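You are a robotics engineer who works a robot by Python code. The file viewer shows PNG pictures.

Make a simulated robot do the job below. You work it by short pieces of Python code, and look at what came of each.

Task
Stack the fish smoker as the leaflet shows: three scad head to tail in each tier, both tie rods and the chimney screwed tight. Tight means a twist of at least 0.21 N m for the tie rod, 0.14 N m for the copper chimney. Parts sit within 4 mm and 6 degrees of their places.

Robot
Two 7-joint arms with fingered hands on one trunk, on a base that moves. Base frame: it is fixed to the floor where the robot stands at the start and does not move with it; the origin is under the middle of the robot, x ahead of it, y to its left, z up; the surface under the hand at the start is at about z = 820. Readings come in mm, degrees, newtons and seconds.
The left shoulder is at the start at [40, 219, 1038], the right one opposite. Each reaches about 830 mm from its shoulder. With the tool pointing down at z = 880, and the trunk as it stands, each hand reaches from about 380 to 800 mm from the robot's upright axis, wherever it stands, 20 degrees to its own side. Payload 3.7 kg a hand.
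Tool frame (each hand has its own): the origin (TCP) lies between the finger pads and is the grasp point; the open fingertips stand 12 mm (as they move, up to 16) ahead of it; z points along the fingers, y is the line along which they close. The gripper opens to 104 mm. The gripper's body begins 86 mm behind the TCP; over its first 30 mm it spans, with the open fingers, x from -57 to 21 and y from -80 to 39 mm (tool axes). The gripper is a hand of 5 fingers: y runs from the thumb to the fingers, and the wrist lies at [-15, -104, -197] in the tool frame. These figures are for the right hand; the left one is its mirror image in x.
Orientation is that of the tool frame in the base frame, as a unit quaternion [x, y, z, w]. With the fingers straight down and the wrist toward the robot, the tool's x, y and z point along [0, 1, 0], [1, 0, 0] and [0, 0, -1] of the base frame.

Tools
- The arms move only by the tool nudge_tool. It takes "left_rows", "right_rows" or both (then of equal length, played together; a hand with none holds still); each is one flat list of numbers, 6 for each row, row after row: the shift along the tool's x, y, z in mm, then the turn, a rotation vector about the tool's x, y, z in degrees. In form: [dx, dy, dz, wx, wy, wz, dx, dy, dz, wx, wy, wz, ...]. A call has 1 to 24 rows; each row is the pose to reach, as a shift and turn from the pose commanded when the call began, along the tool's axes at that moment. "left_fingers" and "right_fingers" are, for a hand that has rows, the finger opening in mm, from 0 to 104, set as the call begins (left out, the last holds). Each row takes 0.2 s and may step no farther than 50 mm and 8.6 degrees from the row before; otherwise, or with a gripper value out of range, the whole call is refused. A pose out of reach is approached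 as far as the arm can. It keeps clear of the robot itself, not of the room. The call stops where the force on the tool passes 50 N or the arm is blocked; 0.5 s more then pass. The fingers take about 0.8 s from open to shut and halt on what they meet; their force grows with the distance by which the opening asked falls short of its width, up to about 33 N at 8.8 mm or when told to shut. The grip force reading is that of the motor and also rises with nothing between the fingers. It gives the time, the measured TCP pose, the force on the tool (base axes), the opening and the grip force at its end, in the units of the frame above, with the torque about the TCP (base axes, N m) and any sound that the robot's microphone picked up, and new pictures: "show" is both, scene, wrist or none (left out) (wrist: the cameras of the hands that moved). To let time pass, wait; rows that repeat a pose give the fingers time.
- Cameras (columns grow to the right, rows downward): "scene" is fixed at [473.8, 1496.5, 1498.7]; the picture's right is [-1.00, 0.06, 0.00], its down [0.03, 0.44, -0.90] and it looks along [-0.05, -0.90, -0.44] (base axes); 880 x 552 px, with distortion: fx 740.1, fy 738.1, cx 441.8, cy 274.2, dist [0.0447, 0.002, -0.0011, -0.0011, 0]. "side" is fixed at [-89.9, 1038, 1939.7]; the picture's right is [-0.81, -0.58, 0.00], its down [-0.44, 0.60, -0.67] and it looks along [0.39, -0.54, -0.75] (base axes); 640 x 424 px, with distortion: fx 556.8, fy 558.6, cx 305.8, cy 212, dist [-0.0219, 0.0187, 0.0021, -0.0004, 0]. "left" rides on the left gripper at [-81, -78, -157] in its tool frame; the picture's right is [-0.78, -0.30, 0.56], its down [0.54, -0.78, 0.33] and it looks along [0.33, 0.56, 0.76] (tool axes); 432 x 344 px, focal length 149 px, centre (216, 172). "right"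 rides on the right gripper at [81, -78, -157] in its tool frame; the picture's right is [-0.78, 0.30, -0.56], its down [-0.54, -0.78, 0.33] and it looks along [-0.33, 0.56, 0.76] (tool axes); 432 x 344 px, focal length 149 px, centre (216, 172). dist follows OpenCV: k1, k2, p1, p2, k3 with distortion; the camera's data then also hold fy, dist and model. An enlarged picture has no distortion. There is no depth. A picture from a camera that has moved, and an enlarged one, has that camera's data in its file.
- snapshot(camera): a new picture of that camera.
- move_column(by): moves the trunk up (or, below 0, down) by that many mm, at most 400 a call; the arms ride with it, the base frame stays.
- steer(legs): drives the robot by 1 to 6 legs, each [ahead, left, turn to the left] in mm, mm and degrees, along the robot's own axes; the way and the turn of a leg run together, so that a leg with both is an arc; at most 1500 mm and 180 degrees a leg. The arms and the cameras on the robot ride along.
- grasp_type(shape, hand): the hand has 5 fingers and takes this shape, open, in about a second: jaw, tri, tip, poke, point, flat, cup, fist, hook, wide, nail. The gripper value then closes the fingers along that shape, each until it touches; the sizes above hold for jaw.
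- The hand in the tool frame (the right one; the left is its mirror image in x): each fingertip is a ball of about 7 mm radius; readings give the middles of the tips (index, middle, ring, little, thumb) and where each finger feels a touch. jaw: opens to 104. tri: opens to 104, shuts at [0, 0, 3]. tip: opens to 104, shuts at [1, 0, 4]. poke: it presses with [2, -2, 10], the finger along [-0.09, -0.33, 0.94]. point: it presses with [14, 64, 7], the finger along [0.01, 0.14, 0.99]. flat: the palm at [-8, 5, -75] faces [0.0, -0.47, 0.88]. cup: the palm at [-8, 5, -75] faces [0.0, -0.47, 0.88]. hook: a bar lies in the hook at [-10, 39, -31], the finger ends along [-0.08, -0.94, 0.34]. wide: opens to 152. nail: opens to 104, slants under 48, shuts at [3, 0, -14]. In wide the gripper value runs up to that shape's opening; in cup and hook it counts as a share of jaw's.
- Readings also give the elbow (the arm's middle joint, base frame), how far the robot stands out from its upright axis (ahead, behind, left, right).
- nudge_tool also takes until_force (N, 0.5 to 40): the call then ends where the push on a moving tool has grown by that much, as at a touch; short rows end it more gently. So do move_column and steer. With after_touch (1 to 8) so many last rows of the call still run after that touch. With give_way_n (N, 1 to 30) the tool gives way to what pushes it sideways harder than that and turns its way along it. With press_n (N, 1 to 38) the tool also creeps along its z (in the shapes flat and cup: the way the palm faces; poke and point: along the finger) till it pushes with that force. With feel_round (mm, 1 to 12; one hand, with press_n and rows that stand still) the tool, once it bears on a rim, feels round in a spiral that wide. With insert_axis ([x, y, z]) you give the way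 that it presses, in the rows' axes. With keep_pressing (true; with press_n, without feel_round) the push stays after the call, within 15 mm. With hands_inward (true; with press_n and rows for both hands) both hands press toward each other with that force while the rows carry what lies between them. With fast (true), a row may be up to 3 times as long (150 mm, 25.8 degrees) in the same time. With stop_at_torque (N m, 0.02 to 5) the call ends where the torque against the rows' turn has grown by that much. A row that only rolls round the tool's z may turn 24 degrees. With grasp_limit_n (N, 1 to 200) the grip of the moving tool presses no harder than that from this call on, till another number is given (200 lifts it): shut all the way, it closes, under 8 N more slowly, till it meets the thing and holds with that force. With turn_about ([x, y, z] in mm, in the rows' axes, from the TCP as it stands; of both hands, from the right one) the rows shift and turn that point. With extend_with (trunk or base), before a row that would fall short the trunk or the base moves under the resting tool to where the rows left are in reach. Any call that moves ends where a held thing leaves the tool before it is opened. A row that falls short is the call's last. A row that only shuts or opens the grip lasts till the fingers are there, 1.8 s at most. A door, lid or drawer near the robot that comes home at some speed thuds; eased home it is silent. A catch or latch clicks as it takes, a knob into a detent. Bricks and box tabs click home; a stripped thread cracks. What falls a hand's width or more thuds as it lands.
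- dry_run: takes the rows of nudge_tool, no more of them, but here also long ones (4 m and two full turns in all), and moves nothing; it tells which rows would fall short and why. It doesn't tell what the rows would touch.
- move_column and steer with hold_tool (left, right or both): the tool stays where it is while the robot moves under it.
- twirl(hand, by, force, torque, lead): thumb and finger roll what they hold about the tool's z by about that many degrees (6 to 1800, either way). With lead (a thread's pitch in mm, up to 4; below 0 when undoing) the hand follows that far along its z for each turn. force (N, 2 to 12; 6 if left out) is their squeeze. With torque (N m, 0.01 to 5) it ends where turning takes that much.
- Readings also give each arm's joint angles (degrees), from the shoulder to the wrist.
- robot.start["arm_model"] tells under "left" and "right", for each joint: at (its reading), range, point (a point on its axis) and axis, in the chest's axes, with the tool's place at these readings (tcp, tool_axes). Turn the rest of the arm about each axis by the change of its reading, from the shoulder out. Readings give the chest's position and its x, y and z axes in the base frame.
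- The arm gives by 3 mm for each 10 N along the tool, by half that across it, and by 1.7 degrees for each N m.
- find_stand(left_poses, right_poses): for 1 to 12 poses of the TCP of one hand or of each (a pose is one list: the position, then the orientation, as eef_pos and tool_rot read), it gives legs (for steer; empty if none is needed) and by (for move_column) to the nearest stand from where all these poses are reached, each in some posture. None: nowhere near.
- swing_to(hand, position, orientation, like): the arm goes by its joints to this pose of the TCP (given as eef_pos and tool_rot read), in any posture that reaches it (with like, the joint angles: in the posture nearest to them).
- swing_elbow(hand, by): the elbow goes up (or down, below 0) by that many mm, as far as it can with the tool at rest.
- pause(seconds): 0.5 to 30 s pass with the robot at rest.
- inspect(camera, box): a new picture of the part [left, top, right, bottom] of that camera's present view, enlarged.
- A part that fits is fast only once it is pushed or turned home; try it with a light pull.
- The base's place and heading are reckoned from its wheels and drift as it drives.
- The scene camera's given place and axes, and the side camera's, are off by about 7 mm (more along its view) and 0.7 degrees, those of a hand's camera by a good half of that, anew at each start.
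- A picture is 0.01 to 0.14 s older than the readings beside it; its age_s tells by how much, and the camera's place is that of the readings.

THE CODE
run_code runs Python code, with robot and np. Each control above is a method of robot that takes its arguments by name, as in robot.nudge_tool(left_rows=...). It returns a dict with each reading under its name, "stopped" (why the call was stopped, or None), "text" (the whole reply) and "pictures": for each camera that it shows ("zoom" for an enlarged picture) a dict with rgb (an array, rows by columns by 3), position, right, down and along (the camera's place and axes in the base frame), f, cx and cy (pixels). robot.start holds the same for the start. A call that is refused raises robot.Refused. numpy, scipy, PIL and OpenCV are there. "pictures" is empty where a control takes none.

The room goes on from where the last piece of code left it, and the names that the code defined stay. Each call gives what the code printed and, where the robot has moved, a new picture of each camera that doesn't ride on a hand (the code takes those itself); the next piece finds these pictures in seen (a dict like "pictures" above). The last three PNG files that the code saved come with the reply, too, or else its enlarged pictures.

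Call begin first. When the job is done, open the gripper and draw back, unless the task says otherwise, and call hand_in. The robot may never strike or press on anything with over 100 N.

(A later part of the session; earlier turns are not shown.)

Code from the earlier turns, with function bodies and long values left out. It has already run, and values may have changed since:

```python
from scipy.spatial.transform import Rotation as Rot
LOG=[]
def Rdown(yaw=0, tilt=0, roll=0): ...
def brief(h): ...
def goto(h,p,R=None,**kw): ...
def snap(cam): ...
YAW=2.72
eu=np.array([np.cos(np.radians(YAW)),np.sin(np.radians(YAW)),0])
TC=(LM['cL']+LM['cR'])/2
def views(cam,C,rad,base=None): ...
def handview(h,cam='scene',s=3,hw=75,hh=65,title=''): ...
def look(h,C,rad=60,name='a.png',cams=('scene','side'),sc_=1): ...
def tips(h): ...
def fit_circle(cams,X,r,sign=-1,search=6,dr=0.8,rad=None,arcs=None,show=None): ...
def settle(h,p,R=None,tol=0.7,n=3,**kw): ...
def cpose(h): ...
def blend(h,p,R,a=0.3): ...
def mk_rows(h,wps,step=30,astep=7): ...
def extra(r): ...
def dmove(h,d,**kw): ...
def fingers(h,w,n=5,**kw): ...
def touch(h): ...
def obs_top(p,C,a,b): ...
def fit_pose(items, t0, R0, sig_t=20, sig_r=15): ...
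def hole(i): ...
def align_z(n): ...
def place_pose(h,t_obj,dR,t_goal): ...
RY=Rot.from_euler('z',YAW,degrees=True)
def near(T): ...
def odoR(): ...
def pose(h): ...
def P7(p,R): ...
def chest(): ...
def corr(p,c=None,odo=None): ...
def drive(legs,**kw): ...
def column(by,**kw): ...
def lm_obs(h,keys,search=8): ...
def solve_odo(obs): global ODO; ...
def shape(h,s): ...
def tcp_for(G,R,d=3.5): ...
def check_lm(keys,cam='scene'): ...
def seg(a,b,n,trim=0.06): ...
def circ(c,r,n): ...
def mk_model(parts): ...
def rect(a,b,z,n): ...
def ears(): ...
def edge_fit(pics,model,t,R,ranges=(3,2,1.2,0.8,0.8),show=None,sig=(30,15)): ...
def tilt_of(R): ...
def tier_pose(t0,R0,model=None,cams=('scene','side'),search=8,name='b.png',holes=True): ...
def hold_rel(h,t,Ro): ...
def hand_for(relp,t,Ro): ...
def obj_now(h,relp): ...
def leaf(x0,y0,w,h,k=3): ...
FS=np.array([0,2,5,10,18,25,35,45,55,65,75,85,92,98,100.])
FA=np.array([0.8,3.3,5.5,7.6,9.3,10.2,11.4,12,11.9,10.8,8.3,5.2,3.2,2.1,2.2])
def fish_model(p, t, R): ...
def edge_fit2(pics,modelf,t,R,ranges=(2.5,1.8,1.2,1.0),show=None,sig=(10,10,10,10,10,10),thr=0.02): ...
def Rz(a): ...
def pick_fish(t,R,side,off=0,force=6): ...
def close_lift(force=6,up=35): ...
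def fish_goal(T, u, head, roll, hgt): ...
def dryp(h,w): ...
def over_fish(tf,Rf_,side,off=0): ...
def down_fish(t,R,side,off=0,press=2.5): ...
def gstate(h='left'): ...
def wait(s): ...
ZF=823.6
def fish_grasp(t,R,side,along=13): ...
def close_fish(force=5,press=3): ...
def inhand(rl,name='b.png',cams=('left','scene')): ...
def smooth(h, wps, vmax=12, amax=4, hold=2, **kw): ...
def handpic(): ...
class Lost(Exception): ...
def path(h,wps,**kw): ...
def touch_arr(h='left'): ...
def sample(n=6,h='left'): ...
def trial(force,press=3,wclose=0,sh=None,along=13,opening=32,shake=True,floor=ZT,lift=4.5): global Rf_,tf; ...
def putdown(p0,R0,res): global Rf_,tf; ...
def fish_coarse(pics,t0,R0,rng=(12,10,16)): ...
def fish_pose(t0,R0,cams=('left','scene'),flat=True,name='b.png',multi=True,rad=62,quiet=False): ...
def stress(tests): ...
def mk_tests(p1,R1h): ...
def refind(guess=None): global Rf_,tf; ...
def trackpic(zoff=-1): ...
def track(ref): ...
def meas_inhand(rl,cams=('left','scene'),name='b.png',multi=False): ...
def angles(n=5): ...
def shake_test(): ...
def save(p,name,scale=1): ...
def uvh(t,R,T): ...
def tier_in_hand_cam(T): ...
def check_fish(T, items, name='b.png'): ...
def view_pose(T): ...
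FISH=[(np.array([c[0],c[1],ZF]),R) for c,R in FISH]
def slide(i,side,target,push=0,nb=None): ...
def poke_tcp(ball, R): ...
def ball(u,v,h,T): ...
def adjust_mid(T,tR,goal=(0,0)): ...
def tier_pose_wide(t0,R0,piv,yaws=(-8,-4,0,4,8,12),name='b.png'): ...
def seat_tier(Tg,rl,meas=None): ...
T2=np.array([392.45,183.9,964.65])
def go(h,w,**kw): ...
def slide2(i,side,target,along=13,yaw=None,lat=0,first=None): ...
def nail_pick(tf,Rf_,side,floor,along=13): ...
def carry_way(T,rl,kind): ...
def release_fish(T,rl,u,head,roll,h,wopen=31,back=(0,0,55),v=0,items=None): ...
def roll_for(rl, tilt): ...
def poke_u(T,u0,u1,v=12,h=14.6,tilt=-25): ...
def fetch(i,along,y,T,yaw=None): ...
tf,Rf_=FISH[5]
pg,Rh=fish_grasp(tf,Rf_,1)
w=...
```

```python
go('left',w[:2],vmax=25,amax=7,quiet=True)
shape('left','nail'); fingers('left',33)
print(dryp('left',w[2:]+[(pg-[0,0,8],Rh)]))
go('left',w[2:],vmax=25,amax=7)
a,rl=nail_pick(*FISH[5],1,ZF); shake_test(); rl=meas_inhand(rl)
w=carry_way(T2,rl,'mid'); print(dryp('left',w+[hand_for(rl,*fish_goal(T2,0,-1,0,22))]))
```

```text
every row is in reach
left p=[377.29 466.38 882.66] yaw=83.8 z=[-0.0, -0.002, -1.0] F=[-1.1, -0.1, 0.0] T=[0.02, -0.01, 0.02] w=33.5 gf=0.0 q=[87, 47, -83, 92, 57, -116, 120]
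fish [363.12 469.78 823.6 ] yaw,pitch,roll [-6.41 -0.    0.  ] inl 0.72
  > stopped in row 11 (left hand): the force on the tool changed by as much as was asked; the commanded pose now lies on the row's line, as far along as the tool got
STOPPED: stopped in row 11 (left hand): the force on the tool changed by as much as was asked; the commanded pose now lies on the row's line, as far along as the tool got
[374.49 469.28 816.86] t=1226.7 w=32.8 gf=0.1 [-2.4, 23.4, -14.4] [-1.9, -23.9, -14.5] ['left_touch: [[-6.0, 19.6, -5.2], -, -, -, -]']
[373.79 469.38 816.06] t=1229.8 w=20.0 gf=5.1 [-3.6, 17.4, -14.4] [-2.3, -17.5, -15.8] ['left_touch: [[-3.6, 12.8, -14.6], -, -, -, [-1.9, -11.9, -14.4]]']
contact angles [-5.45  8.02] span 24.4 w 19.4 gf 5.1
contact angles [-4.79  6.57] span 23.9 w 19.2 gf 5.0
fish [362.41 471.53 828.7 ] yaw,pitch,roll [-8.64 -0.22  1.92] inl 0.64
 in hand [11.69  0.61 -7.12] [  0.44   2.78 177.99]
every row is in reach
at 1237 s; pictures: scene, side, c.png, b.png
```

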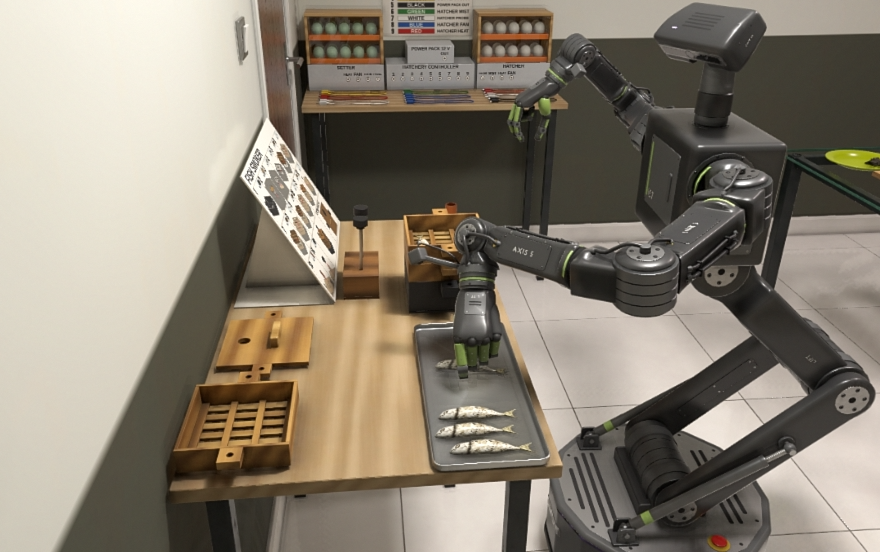

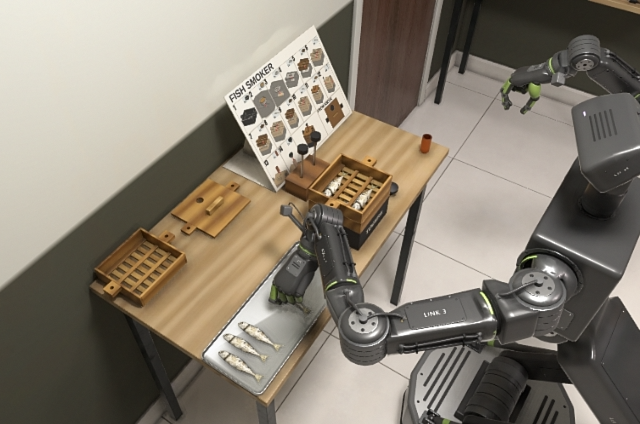

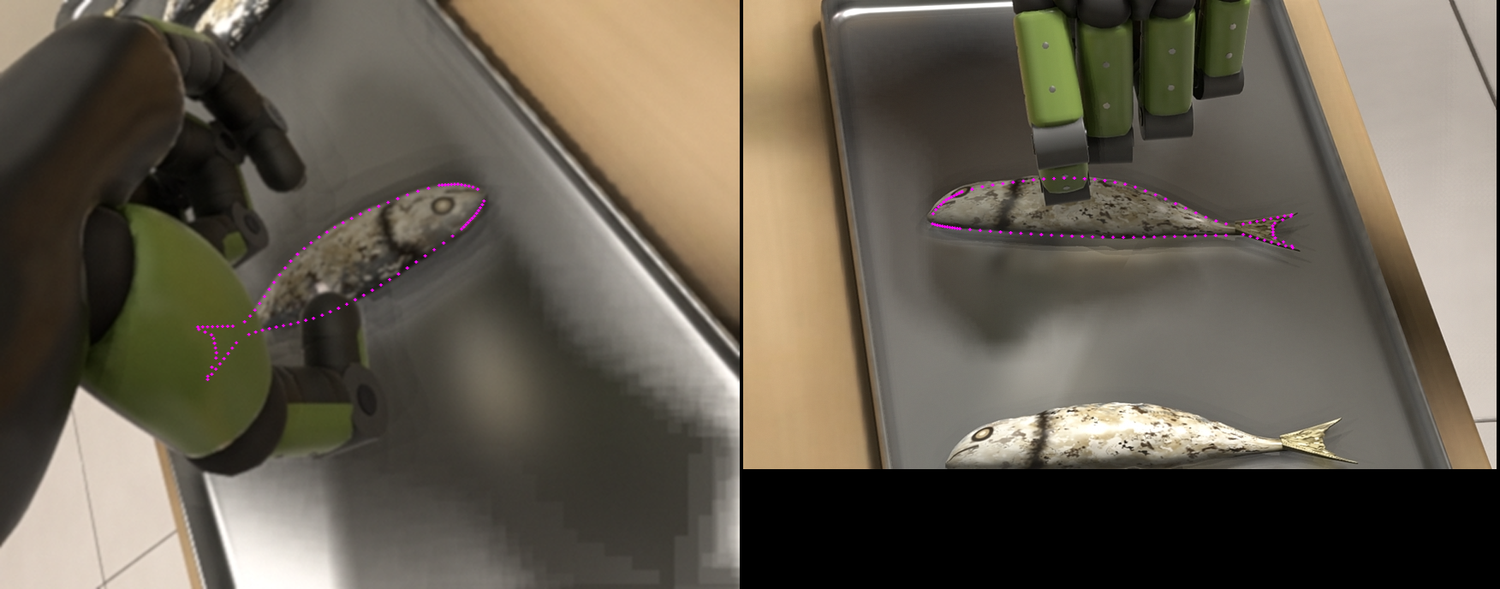

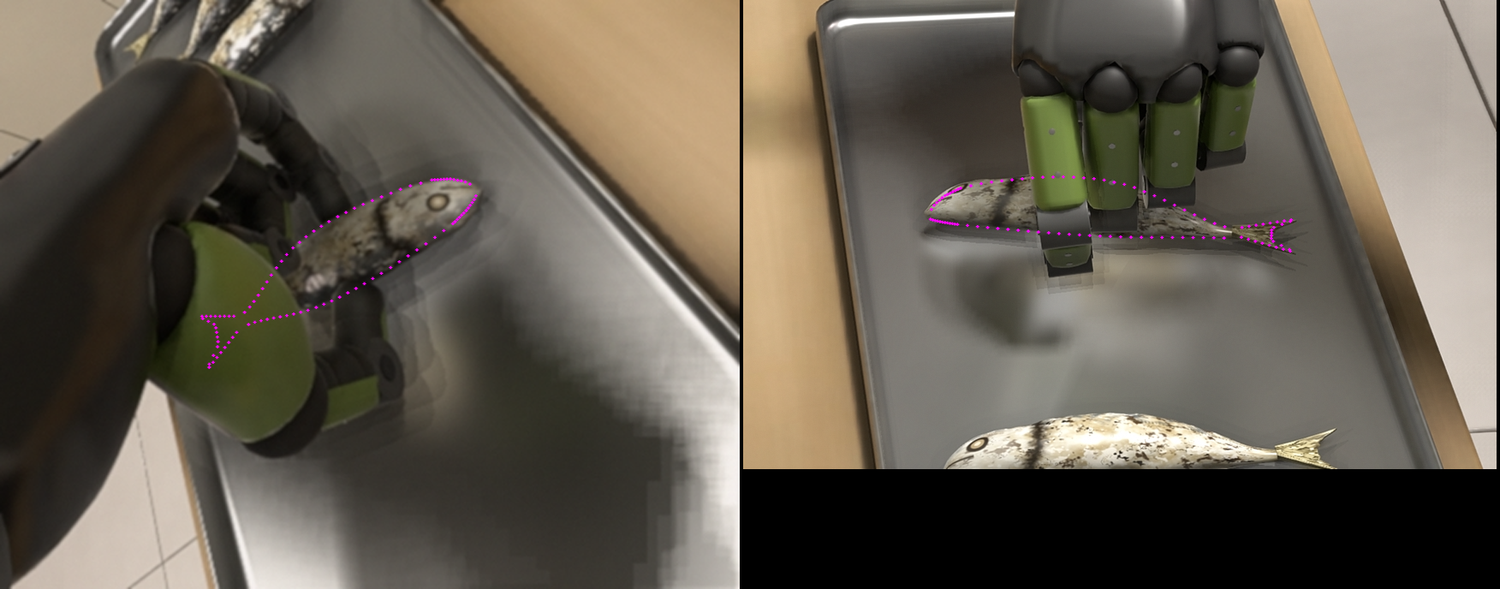

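```python
go('left',w,vmax=16,amax=4); print(gstate())
rl=meas_inhand(rl,cams=('left','scene'),name='c.png'); print(uvh(*obj_now('left',rl),T2))
rr=0.; r0=np.degrees(np.arcsin(-hand_for(rl,*fish_goal(T2,0,-1,0,30))[1].as_matrix()[:,2]@eu)); rr=-r0; print(rr); assert abs(rr)<8
goto('left',*hand_for(rl,*fish_goal(T2,-1.5,-1,rr,50)),step=4,astep=2,quiet=True)
o=release_fish(T2,rl,-1.5,-1,rr,23.5,wopen=30,v=-1,items=[(-42,1),(0,-1),(42,1)])
```

```text
left p=[394.05 172.97 964.66] yaw=4.9 z=[-0.03, 0.0, -1.0] F=[0.4, -0.2, 0.1] T=[-0.02, 0.05, 0.03] w=19.2 gf=5.1 q=[110, 24, -98, 97, 73, -81, 80]
t=1245.9 w=19.2 gf=5.1 [-2.7, 16.5, -13.6] [-3.4, -18.4, -16.0] ['left_touch: [[-2.9, 12.0, -15.5], -, -, -, [-2.8, -12.7, -13.8]]']
fish [392.77 181.1  971.02] yaw,pitch,roll [-85.25  -0.08  -0.91] inl 0.71
 in hand [ 8.68  0.26 -6.73] [  0.54   1.33 179.97]
u 0.3 v -2.8 h 51.8 yaw 2.0 pitch -0.1 roll -0.9
-0.847391828160254
u -1.1 v -1.3 h 23.6 yaw -0.0 pitch -0.1 roll 0.8 t=1250.7 w=18.3 gf=5.0 [-3.1, 16.2, -12.7] [-1.7, -17.6, -14.8] ['left_touch: [[-2.4, 11.3, -14.2], -, -, -, [-2.6, -12.9, -13.9]]']
left p=[392.35 173.38 936.36] yaw=2.7 z=[-0.003, 0.003, -1.0] F=[-0.1, 0.8, -0.5] T=[0.01, 0.01, 0.0] w=29.4 gf=0.0 q=[107, 26, -100, 101, 68, -78, 82]
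cam fix [-0.05  0.43  0.36] inl 0.67
target u -42 : u -41.0 v 1.1 h 8.6 yaw 0.6 pitch -0.0 roll -0.0 inl 0.71
target u 0 : u 1.0 v 1.0 h 8.6 yaw -3.0 pitch 0.0 roll 0.0 inl 0.75
target u 42 : u 43.0 v 1.9 h 8.6 yaw 1.5 pitch 0.0 roll -0.0 inl 0.83
at 1258 s; pictures: scene, side, c.png, a.png, b.png
```

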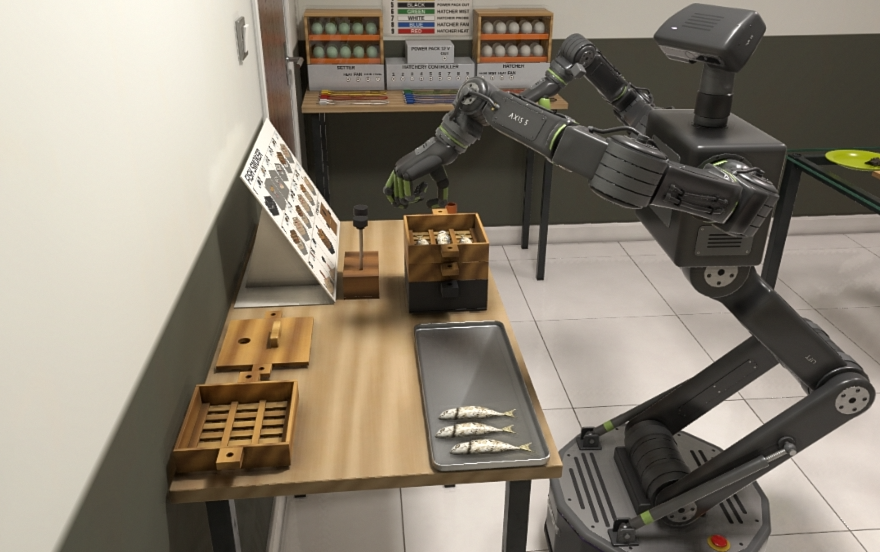

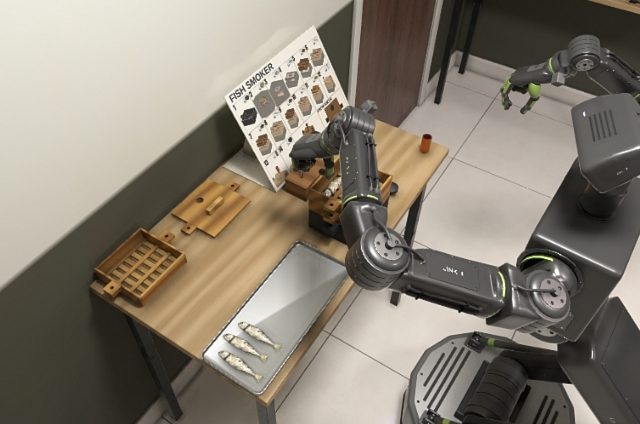

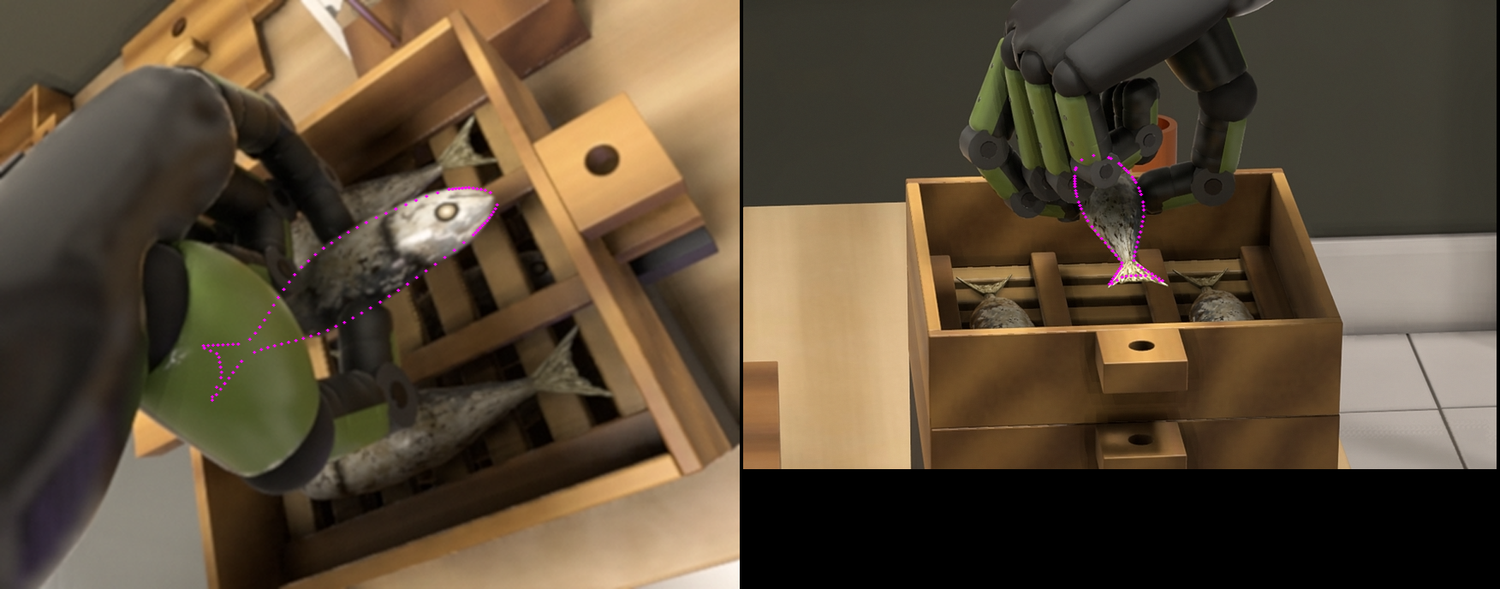

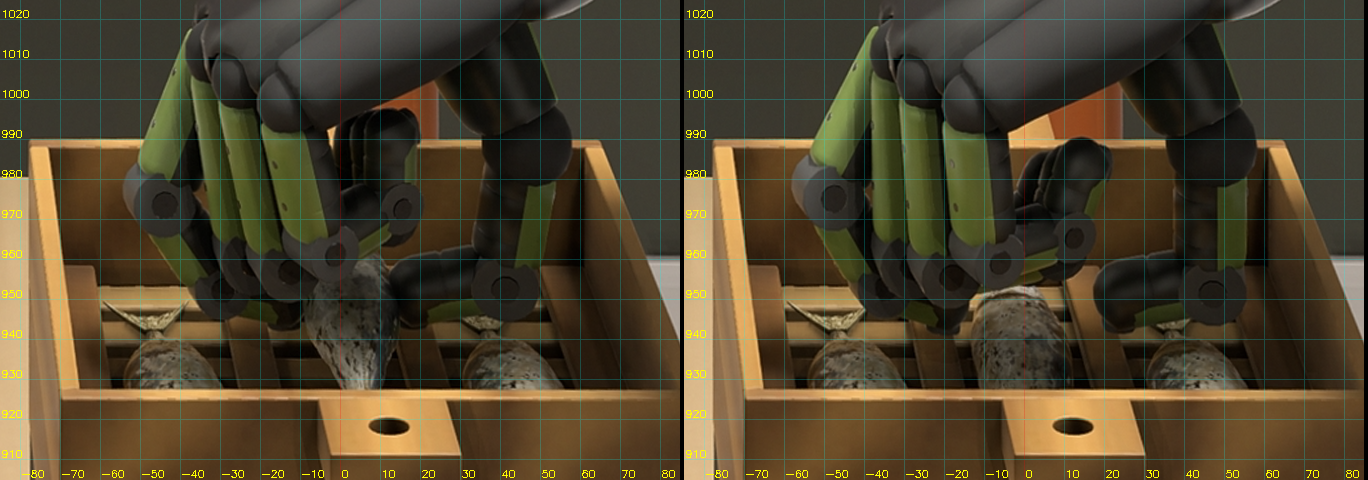

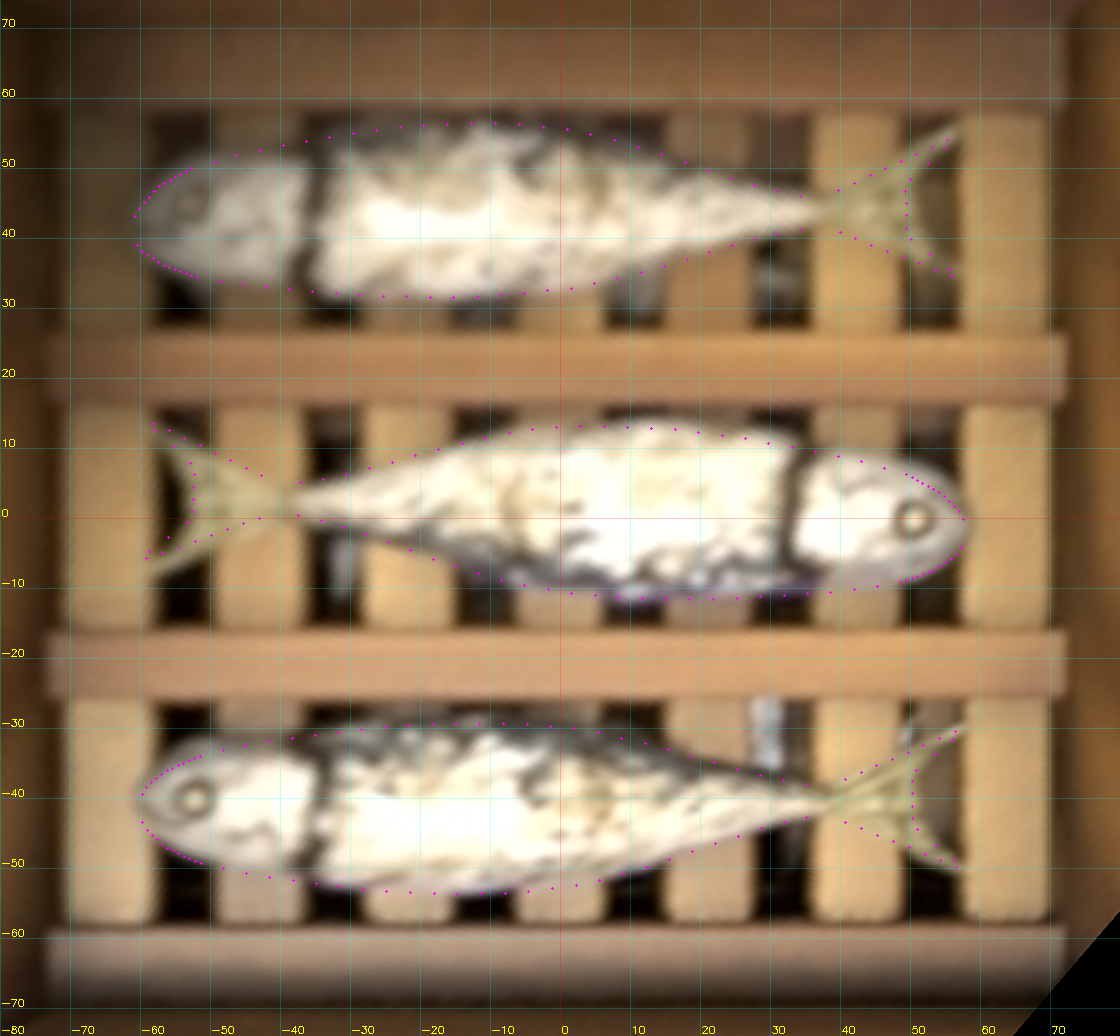

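```python
tc,Rc=tier_pose(TC,RY)
G=near(TC); G[2]=849
for tilt in (-10,-20):
  Rg=Rdown(YAW,tilt); pg=tcp_for(G,Rg)
  for dx,dy in ((0,0),(80,0),(120,0),(120,40),(160,0)):
    o_=np.array([dx,dy,0.])
    print(tilt,dx,dy,dryp('left',[(np.array([480,450,1010.]),Rdown(YAW,tilt)),(pg+[0,0,70]-o_,Rg),(pg-o_,Rg)])[:110])
```

```text
tier [708.74 617.47 862.59] rot [-0.06 -0.08 -0.  ] inl 0.93
-10 0 0 left hand would fall short: row 2, 3 (row 2: the arm is stretched; short by 60.0 mm and 0.0 degrees; no clear 
-10 80 0 every row is in reach
-10 120 0 every row is in reach
-10 120 40 every row is in reach
-10 160 0 every row is in reach
-20 0 0 left hand would fall short: row 2, 3 (row 2: the arm is stretched; short by 27.0 mm and 0.0 degrees; no clear 
-20 80 0 every row is in reach
-20 120 0 every row is in reach
-20 120 40 every row is in reach
-20 160 0 every row is in reach
at 1258 s; pictures: scene, side, b.png
```

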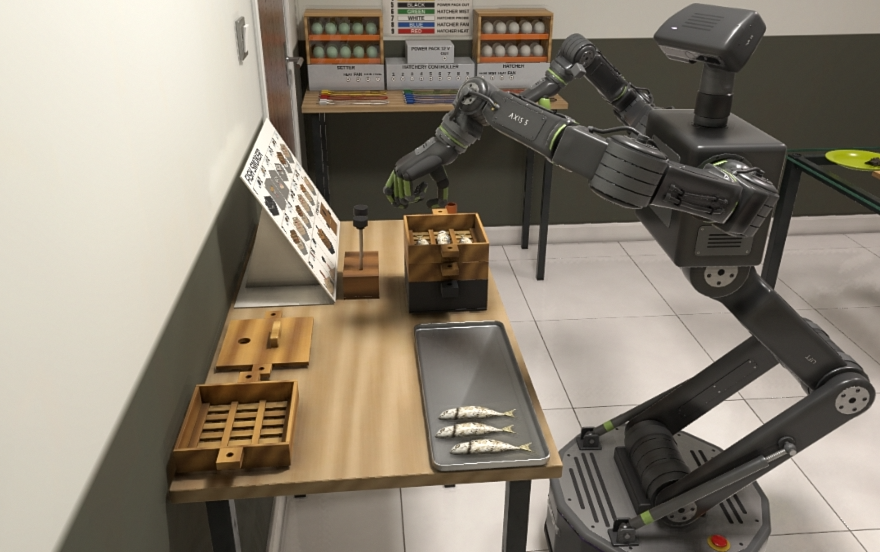

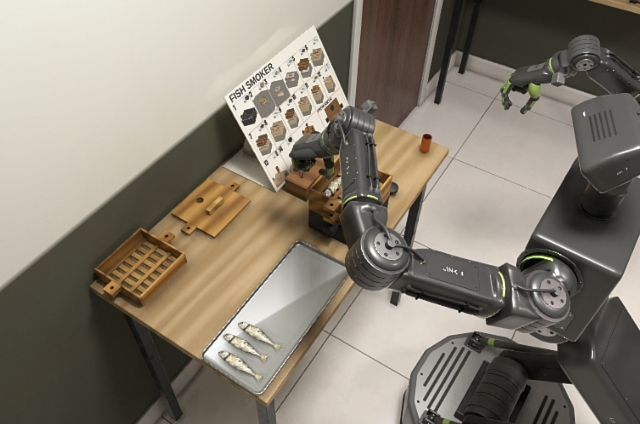

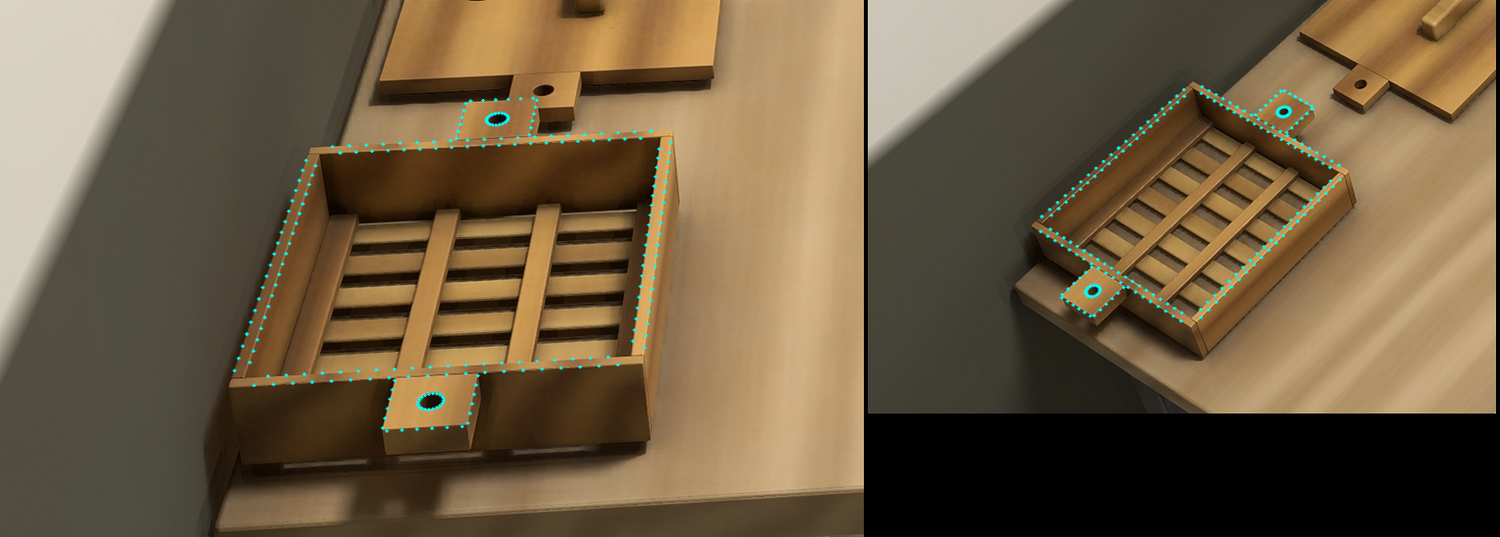

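```python
go('left',[(np.array([445,400,1030.]),Rdown(YAW,-8)),(np.array([440,520,960.]),Rdown(YAW,-18))],vmax=25,amax=6,quiet=True)
shape('left','tri'); fingers('left',22)
drive([[90,0,0]])
Rg=Rdown(YAW,-18); pg=tcp_for(G,Rg)
go('left',[(pg+[0,0,65],Rg)],vmax=22,amax=6)
o,i=lm_obs('left',['cL','cR','lL','lR','lC','tL','tR']); print([x[1] for x in i]); solve_odo(o)
print(pose('left')[0]-pg, dryp('left',[(pg,Rg)]))
```

```text
None [-51.8, 116.5, -0.1] [-48.0, 116.4, 1066.5]
left p=[635.91 613.24 917.16] yaw=2.6 z=[0.31, 0.013, -0.951] F=[-0.5, -0.5, 1.1] T=[0.0, 0.0, -0.01] w=22.8 gf=0.0 q=[93, 56, -95, 55, 92, -34, 2]
['cL 0.26', 'cR 0.96', 'lL 0.88', 'lC 0.82']
ODO [-1.12  4.37 -0.    0.02] rms 0.016371723233999064 ['cR', 'lL', 'lC']
[ 0.83  0.63 65.07] every row is in reach
at 1271 s; pictures: scene, side, 1990_zoom.png, 1991_zoom.png, 1992_zoom.png
```

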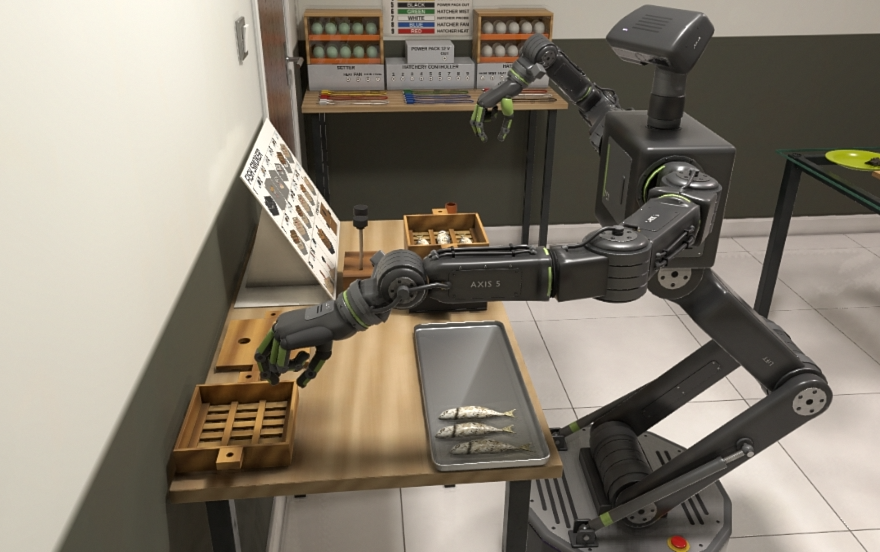

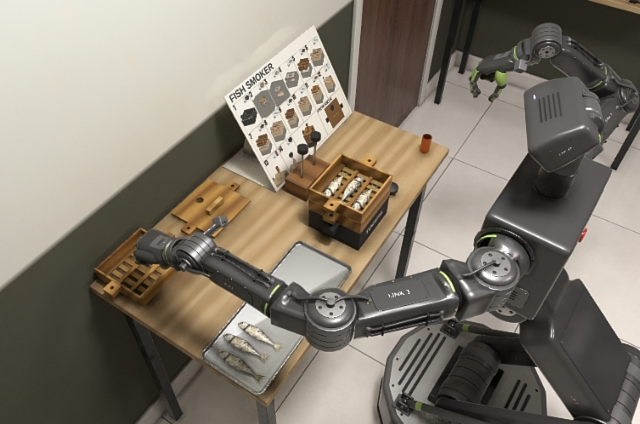

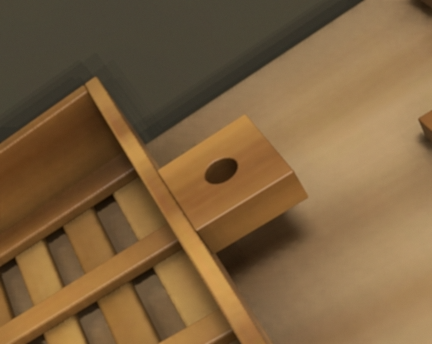

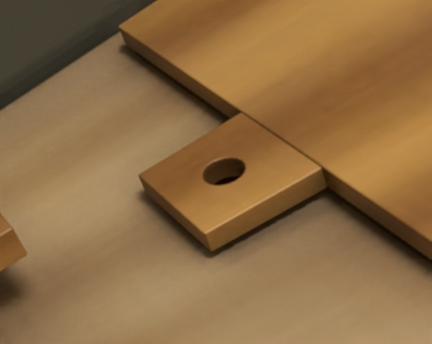

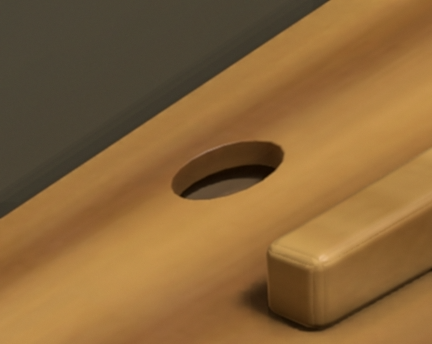

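```python
goto('left',pg+[0,0,30],Rg,step=10,quiet=True)
r=goto('left',pg,Rg,step=3,until_force=3); assert not r['stopped']
fingers('left',0,n=8,grasp_limit_n=30); print(brief('left'),gstate())
dmove('left',[-2,0,10],step=2.5,quiet=True); dmove('left',[-14,0,22],step=4,hold=3); print(gstate())
t,Ro=tier_pose_wide(TC+[-15,0,28],RY*Rot.from_rotvec([0,3,0],degrees=True),pose('left')[0],yaws=(0,-4,4))
rl=hold_rel('left',t,Ro); print(rl[0])
```

```text
left p=[634.79 615.08 853.1 ] yaw=2.8 z=[0.31, 0.019, -0.951] F=[0.7, -0.2, 0.1] T=[-0.02, 0.01, -0.01] w=22.8 gf=0.1 q=[85, 56, -94, 54, 90, -27, 2]
left p=[634.49 614.58 852.8 ] yaw=2.9 z=[0.307, 0.019, -0.952] F=[0.2, 0.4, -1.1] T=[0.04, 0.04, 0.02] w=1.0 gf=30.0 q=[85, 56, -94, 54, 90, -27, 3] t=1277.8 w=1.0 gf=30.0 [-9.3, 6.9, 3.0] [-1.7, -7.4, 2.6] ['left_touch: [[-8.9, 3.3, 1.8], [8.0, 2.8, 2.5], -, -, [-1.0, -1.8, 2.7]]']
left p=[618.69 614.07 885.2 ] yaw=2.9 z=[0.306, 0.018, -0.952] F=[0.0, 0.7, -1.0] T=[0.0, 0.11, -0.02] w=0.6 gf=30.0 q=[90, 60, -94, 61, 86, -31, 8]
t=1281.2 w=0.6 gf=30.0 [-9.3, 8.5, 3.3] [-1.7, -7.4, 2.6] ['left_touch: [[-8.9, 3.5, 2.1], [7.8, 2.9, 1.5], -, -, [-0.5, -3.2, 4.5]]']
tier [692.87 622.09 887.69] rot [-1.25  6.33  4.44] inl 0.79
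[ 4.2  71.54 20.12]
at 1281 s; pictures: scene, side, b.png
```

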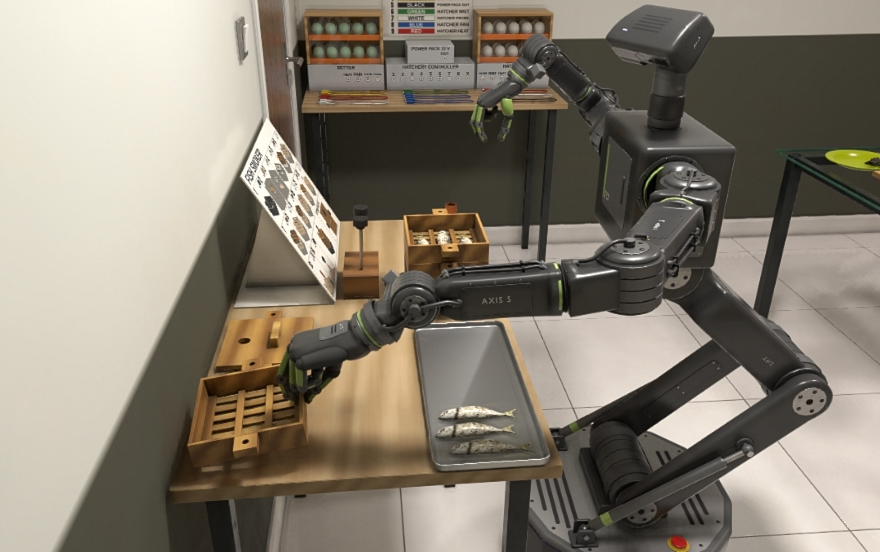

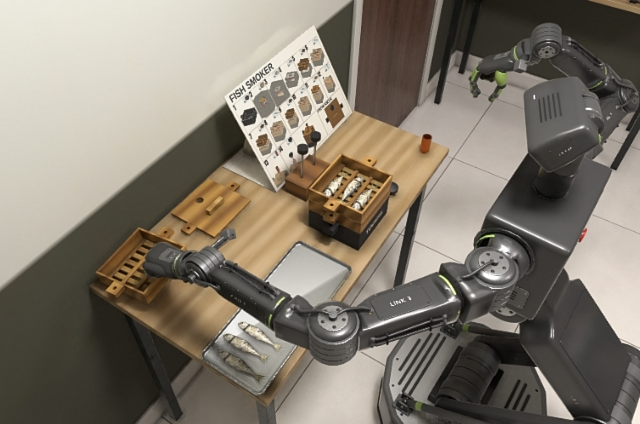

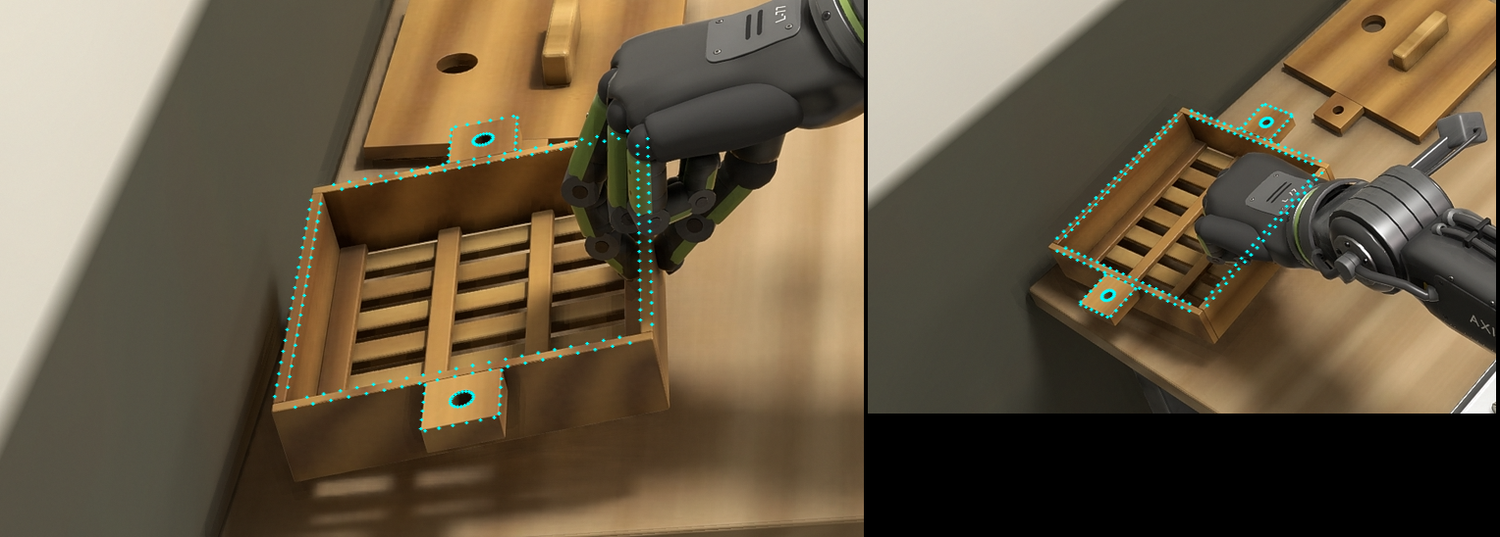

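```python
go('left',[hand_for(rl,np.array([660,610,896.]),RY),hand_for(rl,np.array([545,595,896.]),RY)],vmax=12,amax=2)
t,Ro=tier_pose_wide(*obj_now('left',rl),pose('left')[0],yaws=(0,-4,4,-8,8),name=None); rl=hold_rel('left',t,Ro)
drive([[-100,0,0]],hold_tool='left'); print(brief('left'),gstate())
t,Ro=tier_pose_wide(*obj_now('left',rl),pose('left')[0],yaws=(0,-4,4,-8,8)); rl=hold_rel('left',t,Ro)
T3=T2+[0,0,37.0]
w=[hand_for(rl,np.array([520,580,960.]),RY),hand_for(rl,np.array([470,480,1036.]),RY),hand_for(rl,T3+[10,120,40],RY),hand_for(rl,T3+[0,0,36],RY),hand_for(rl,T3+[0,0,20],RY)]
print(dryp('left',w+[hand_for(rl,T3,RY)]))
```

```text
left p=[470.89 592.62 885.9 ] yaw=-2.5 z=[0.408, 0.016, -0.913] F=[0.1, 0.1, -1.6] T=[0.02, 0.1, 0.01] w=0.8 gf=30.6 q=[84, 90, -92, 104, 60, -24, 31]
tier [545.41 596.68 896.09] rot [ 0.2  -0.2   0.53] inl 0.79
None [-150.6, 118.9, -0.2] [-146.6, 117.7, 1065.7]
left p=[475.29 592.13 884.2 ] yaw=-2.4 z=[0.414, 0.016, -0.91] F=[0.3, 0.9, -1.6] T=[-0.04, 0.12, -0.03] w=0.9 gf=29.8 q=[83, 72, -90, 82, 70, -24, 20] t=1288.8 w=0.9 gf=29.8 [-6.7, 8.4, 3.9] [1.3, -7.2, 1.7] ['left_touch: [[-6.2, 3.9, 1.4], [8.2, 2.5, 2.1], -, -, [0.5, -3.2, 4.4]]']
tier [545.83 595.55 895.54] rot [ 0.46 -0.43 -0.33] inl 0.80
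every row is in reach
at 1289 s; pictures: scene, side, b.png
```

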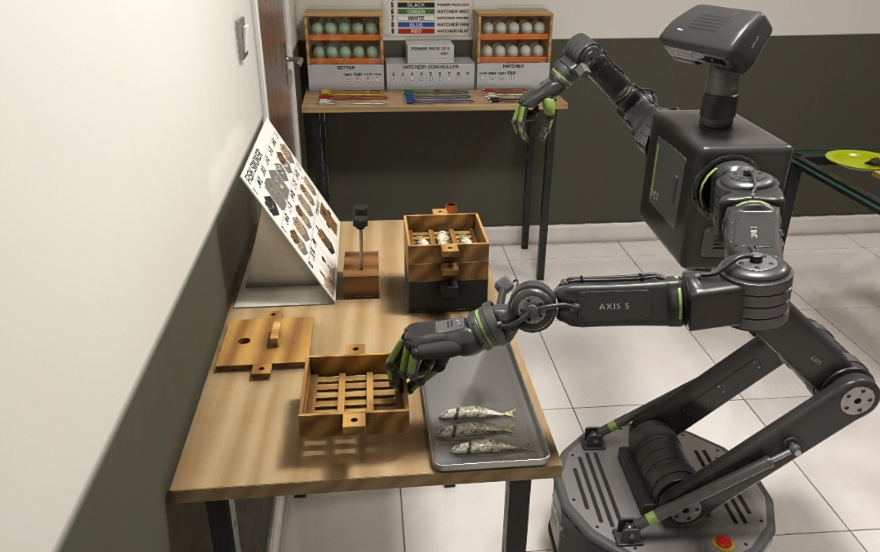

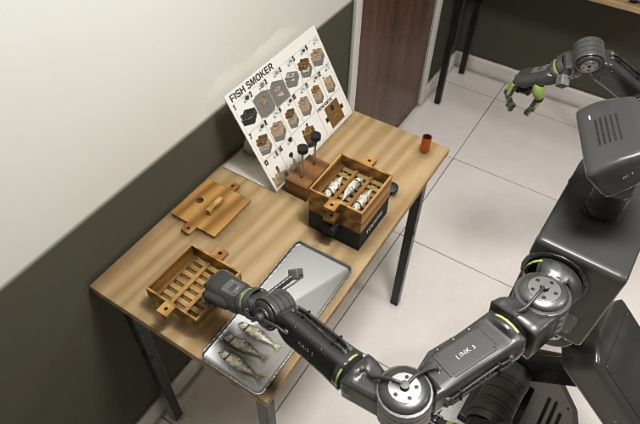

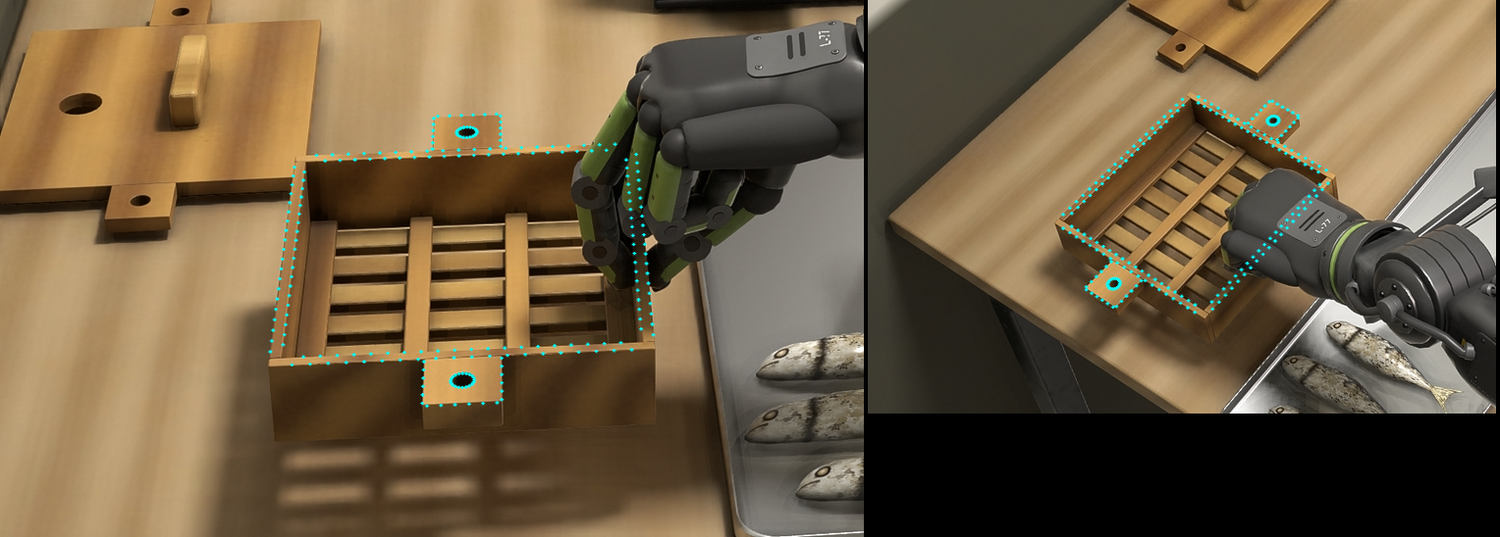

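```python
go('left',w,vmax=14,amax=3); wait(1); print(gstate())
t,Ro=tier_pose_wide(*obj_now('left',rl),pose('left')[0],yaws=(0,-4,4,-8,8)); rl2=hold_rel('left',t,Ro); print(t-T3)
wait(1); t,Ro=tier_pose_wide(t,Ro,pose('left')[0],yaws=(0,-4,4,-8,8)); rl2=hold_rel('left',t,Ro); print(t-T3)
```

```text
left p=[ 320.03  180.08 1012.8 ] yaw=-1.9 z=[0.412, 0.008, -0.911] F=[-1.1, 0.7, 0.8] T=[-0.07, -0.04, -0.03] w=0.2 gf=29.9 q=[101, 32, -84, 129, 44, -98, 89]
t=1299.4 w=0.2 gf=30.1 [-4.3, -9.7, -2.9] [17.9, 3.1, -4.4] ['left_touch: [[2.2, 0.9, -16.3], [10.5, 6.0, 3.3], -, -, [13.7, 5.5, -3.3]]']
tier [ 392.05  183.63 1022.34] rot [0.64 0.81 0.13] inl 0.20
[-0.4  -0.27 20.69]
tier [ 391.67  179.93 1022.45] rot [ 1.08  2.1  -4.54] inl 0.20
[-0.78 -3.97 20.8 ]
at 1300 s; pictures: scene, side, b.png
```

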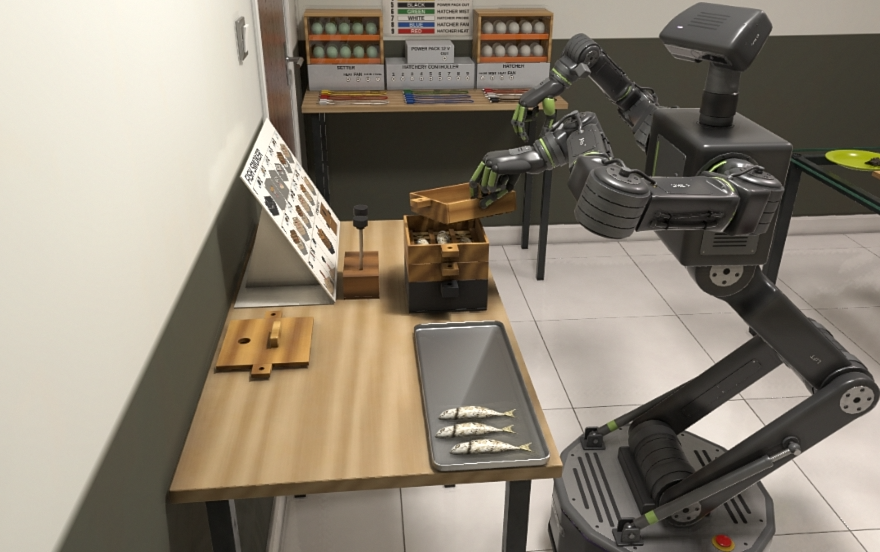

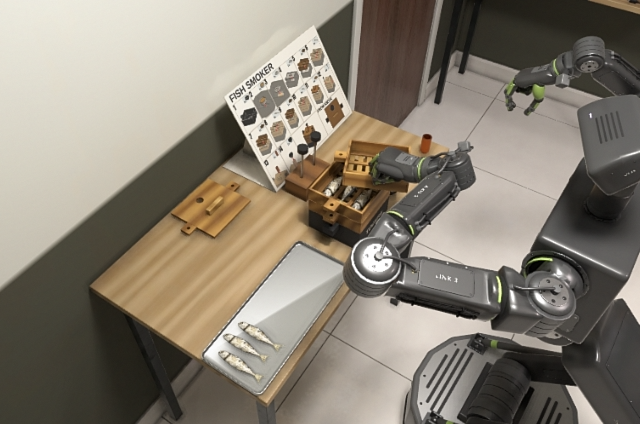

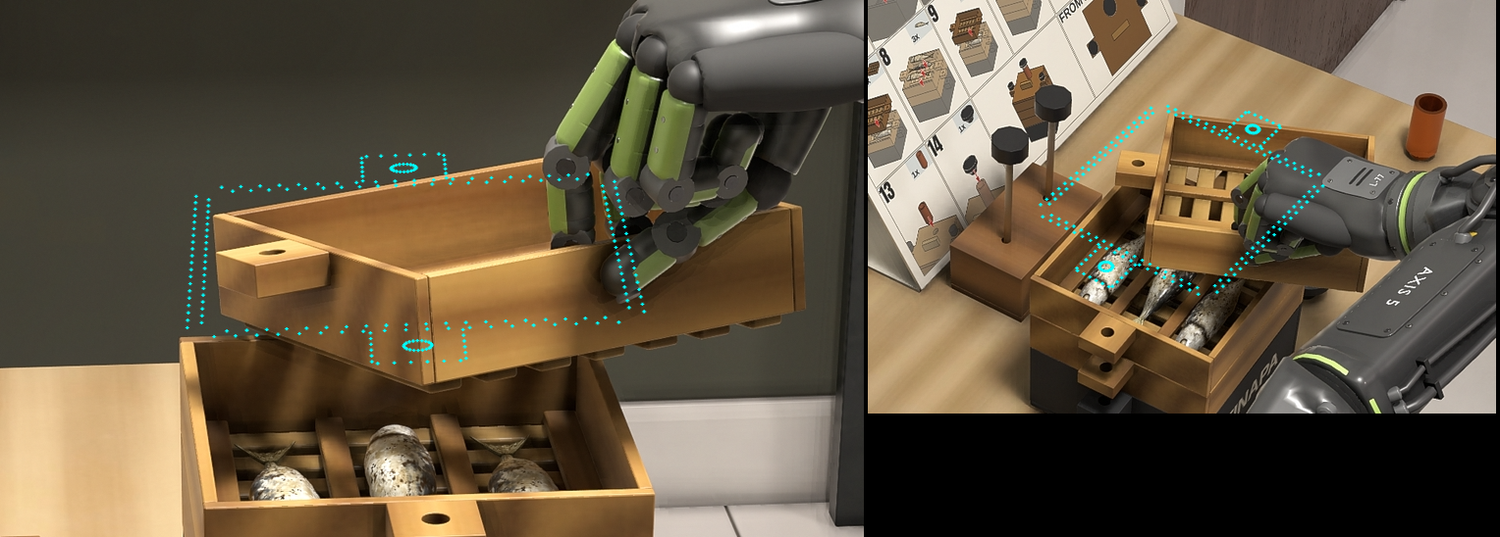

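```python
print(LOG[-1][:900])
Cc=np.array([345,120,1005.])
ps=views('scene',Cc,120)[1]; pd=views('side',Cc,120)[1]; pl_=snap('left')
save(ps,'a.png'); save(pd,'b.png'); save(pl_,'c.png',2)
```

```text
time_s: 1300.4
left_eef_pos: [321.2, 175.6, 1012.9]
left_tool_rot: [0.702, 0.681, 0.152, 0.143]
left_wrist_force: [-0.9, 1.2, 0.1]
left_mean force: [-0.5, 0.54, 0.27]
left_wrist_torque: [-0.04, -0.07, 0.01]
left_gripper_width: 0.2
left_finger_force: 29.9
left_shape: tri
left_fingertips: [[-4.3, -9.7, -2.9], [7.5, 7.2, 4.9], [25.3, -4.2, -65.4], [37.1, -6.5, -70.8], [17.9, 3.1, -4.4]]
left_touch: [[1.8, 0.8, -16.0], [10.1, 6.2, 3.1], -, -, [13.5, 5.2, -2.3]]
left_joint angles: [101.3, 31.6, -83.5, 128.8, 43.9, -98.1, 89.3]
left_elbow: [169.4, 482.4, 1127.4]
right_eef_pos: [152.3, -266.1, 1020.4]
right_tool_rot: [0.708, 0.706, 0.002, 0.001]
right_wrist_force: [0.5, -0.5, 0.5]
right_mean force: [-0.05, 0.14, -0.01]
right_wrist_torque: [0.04, 0.0, 0.01]
right_gripper_width: 26.3
right_finger_force: 0.0
right_shape: tri
right_fingertips: [[9.0, 19.4, 3.5], [-9.5, 19.9, 5.1], [-25.1, -7.0, -56
at 1300 s; pictures: a.png, b.png, c.png
```

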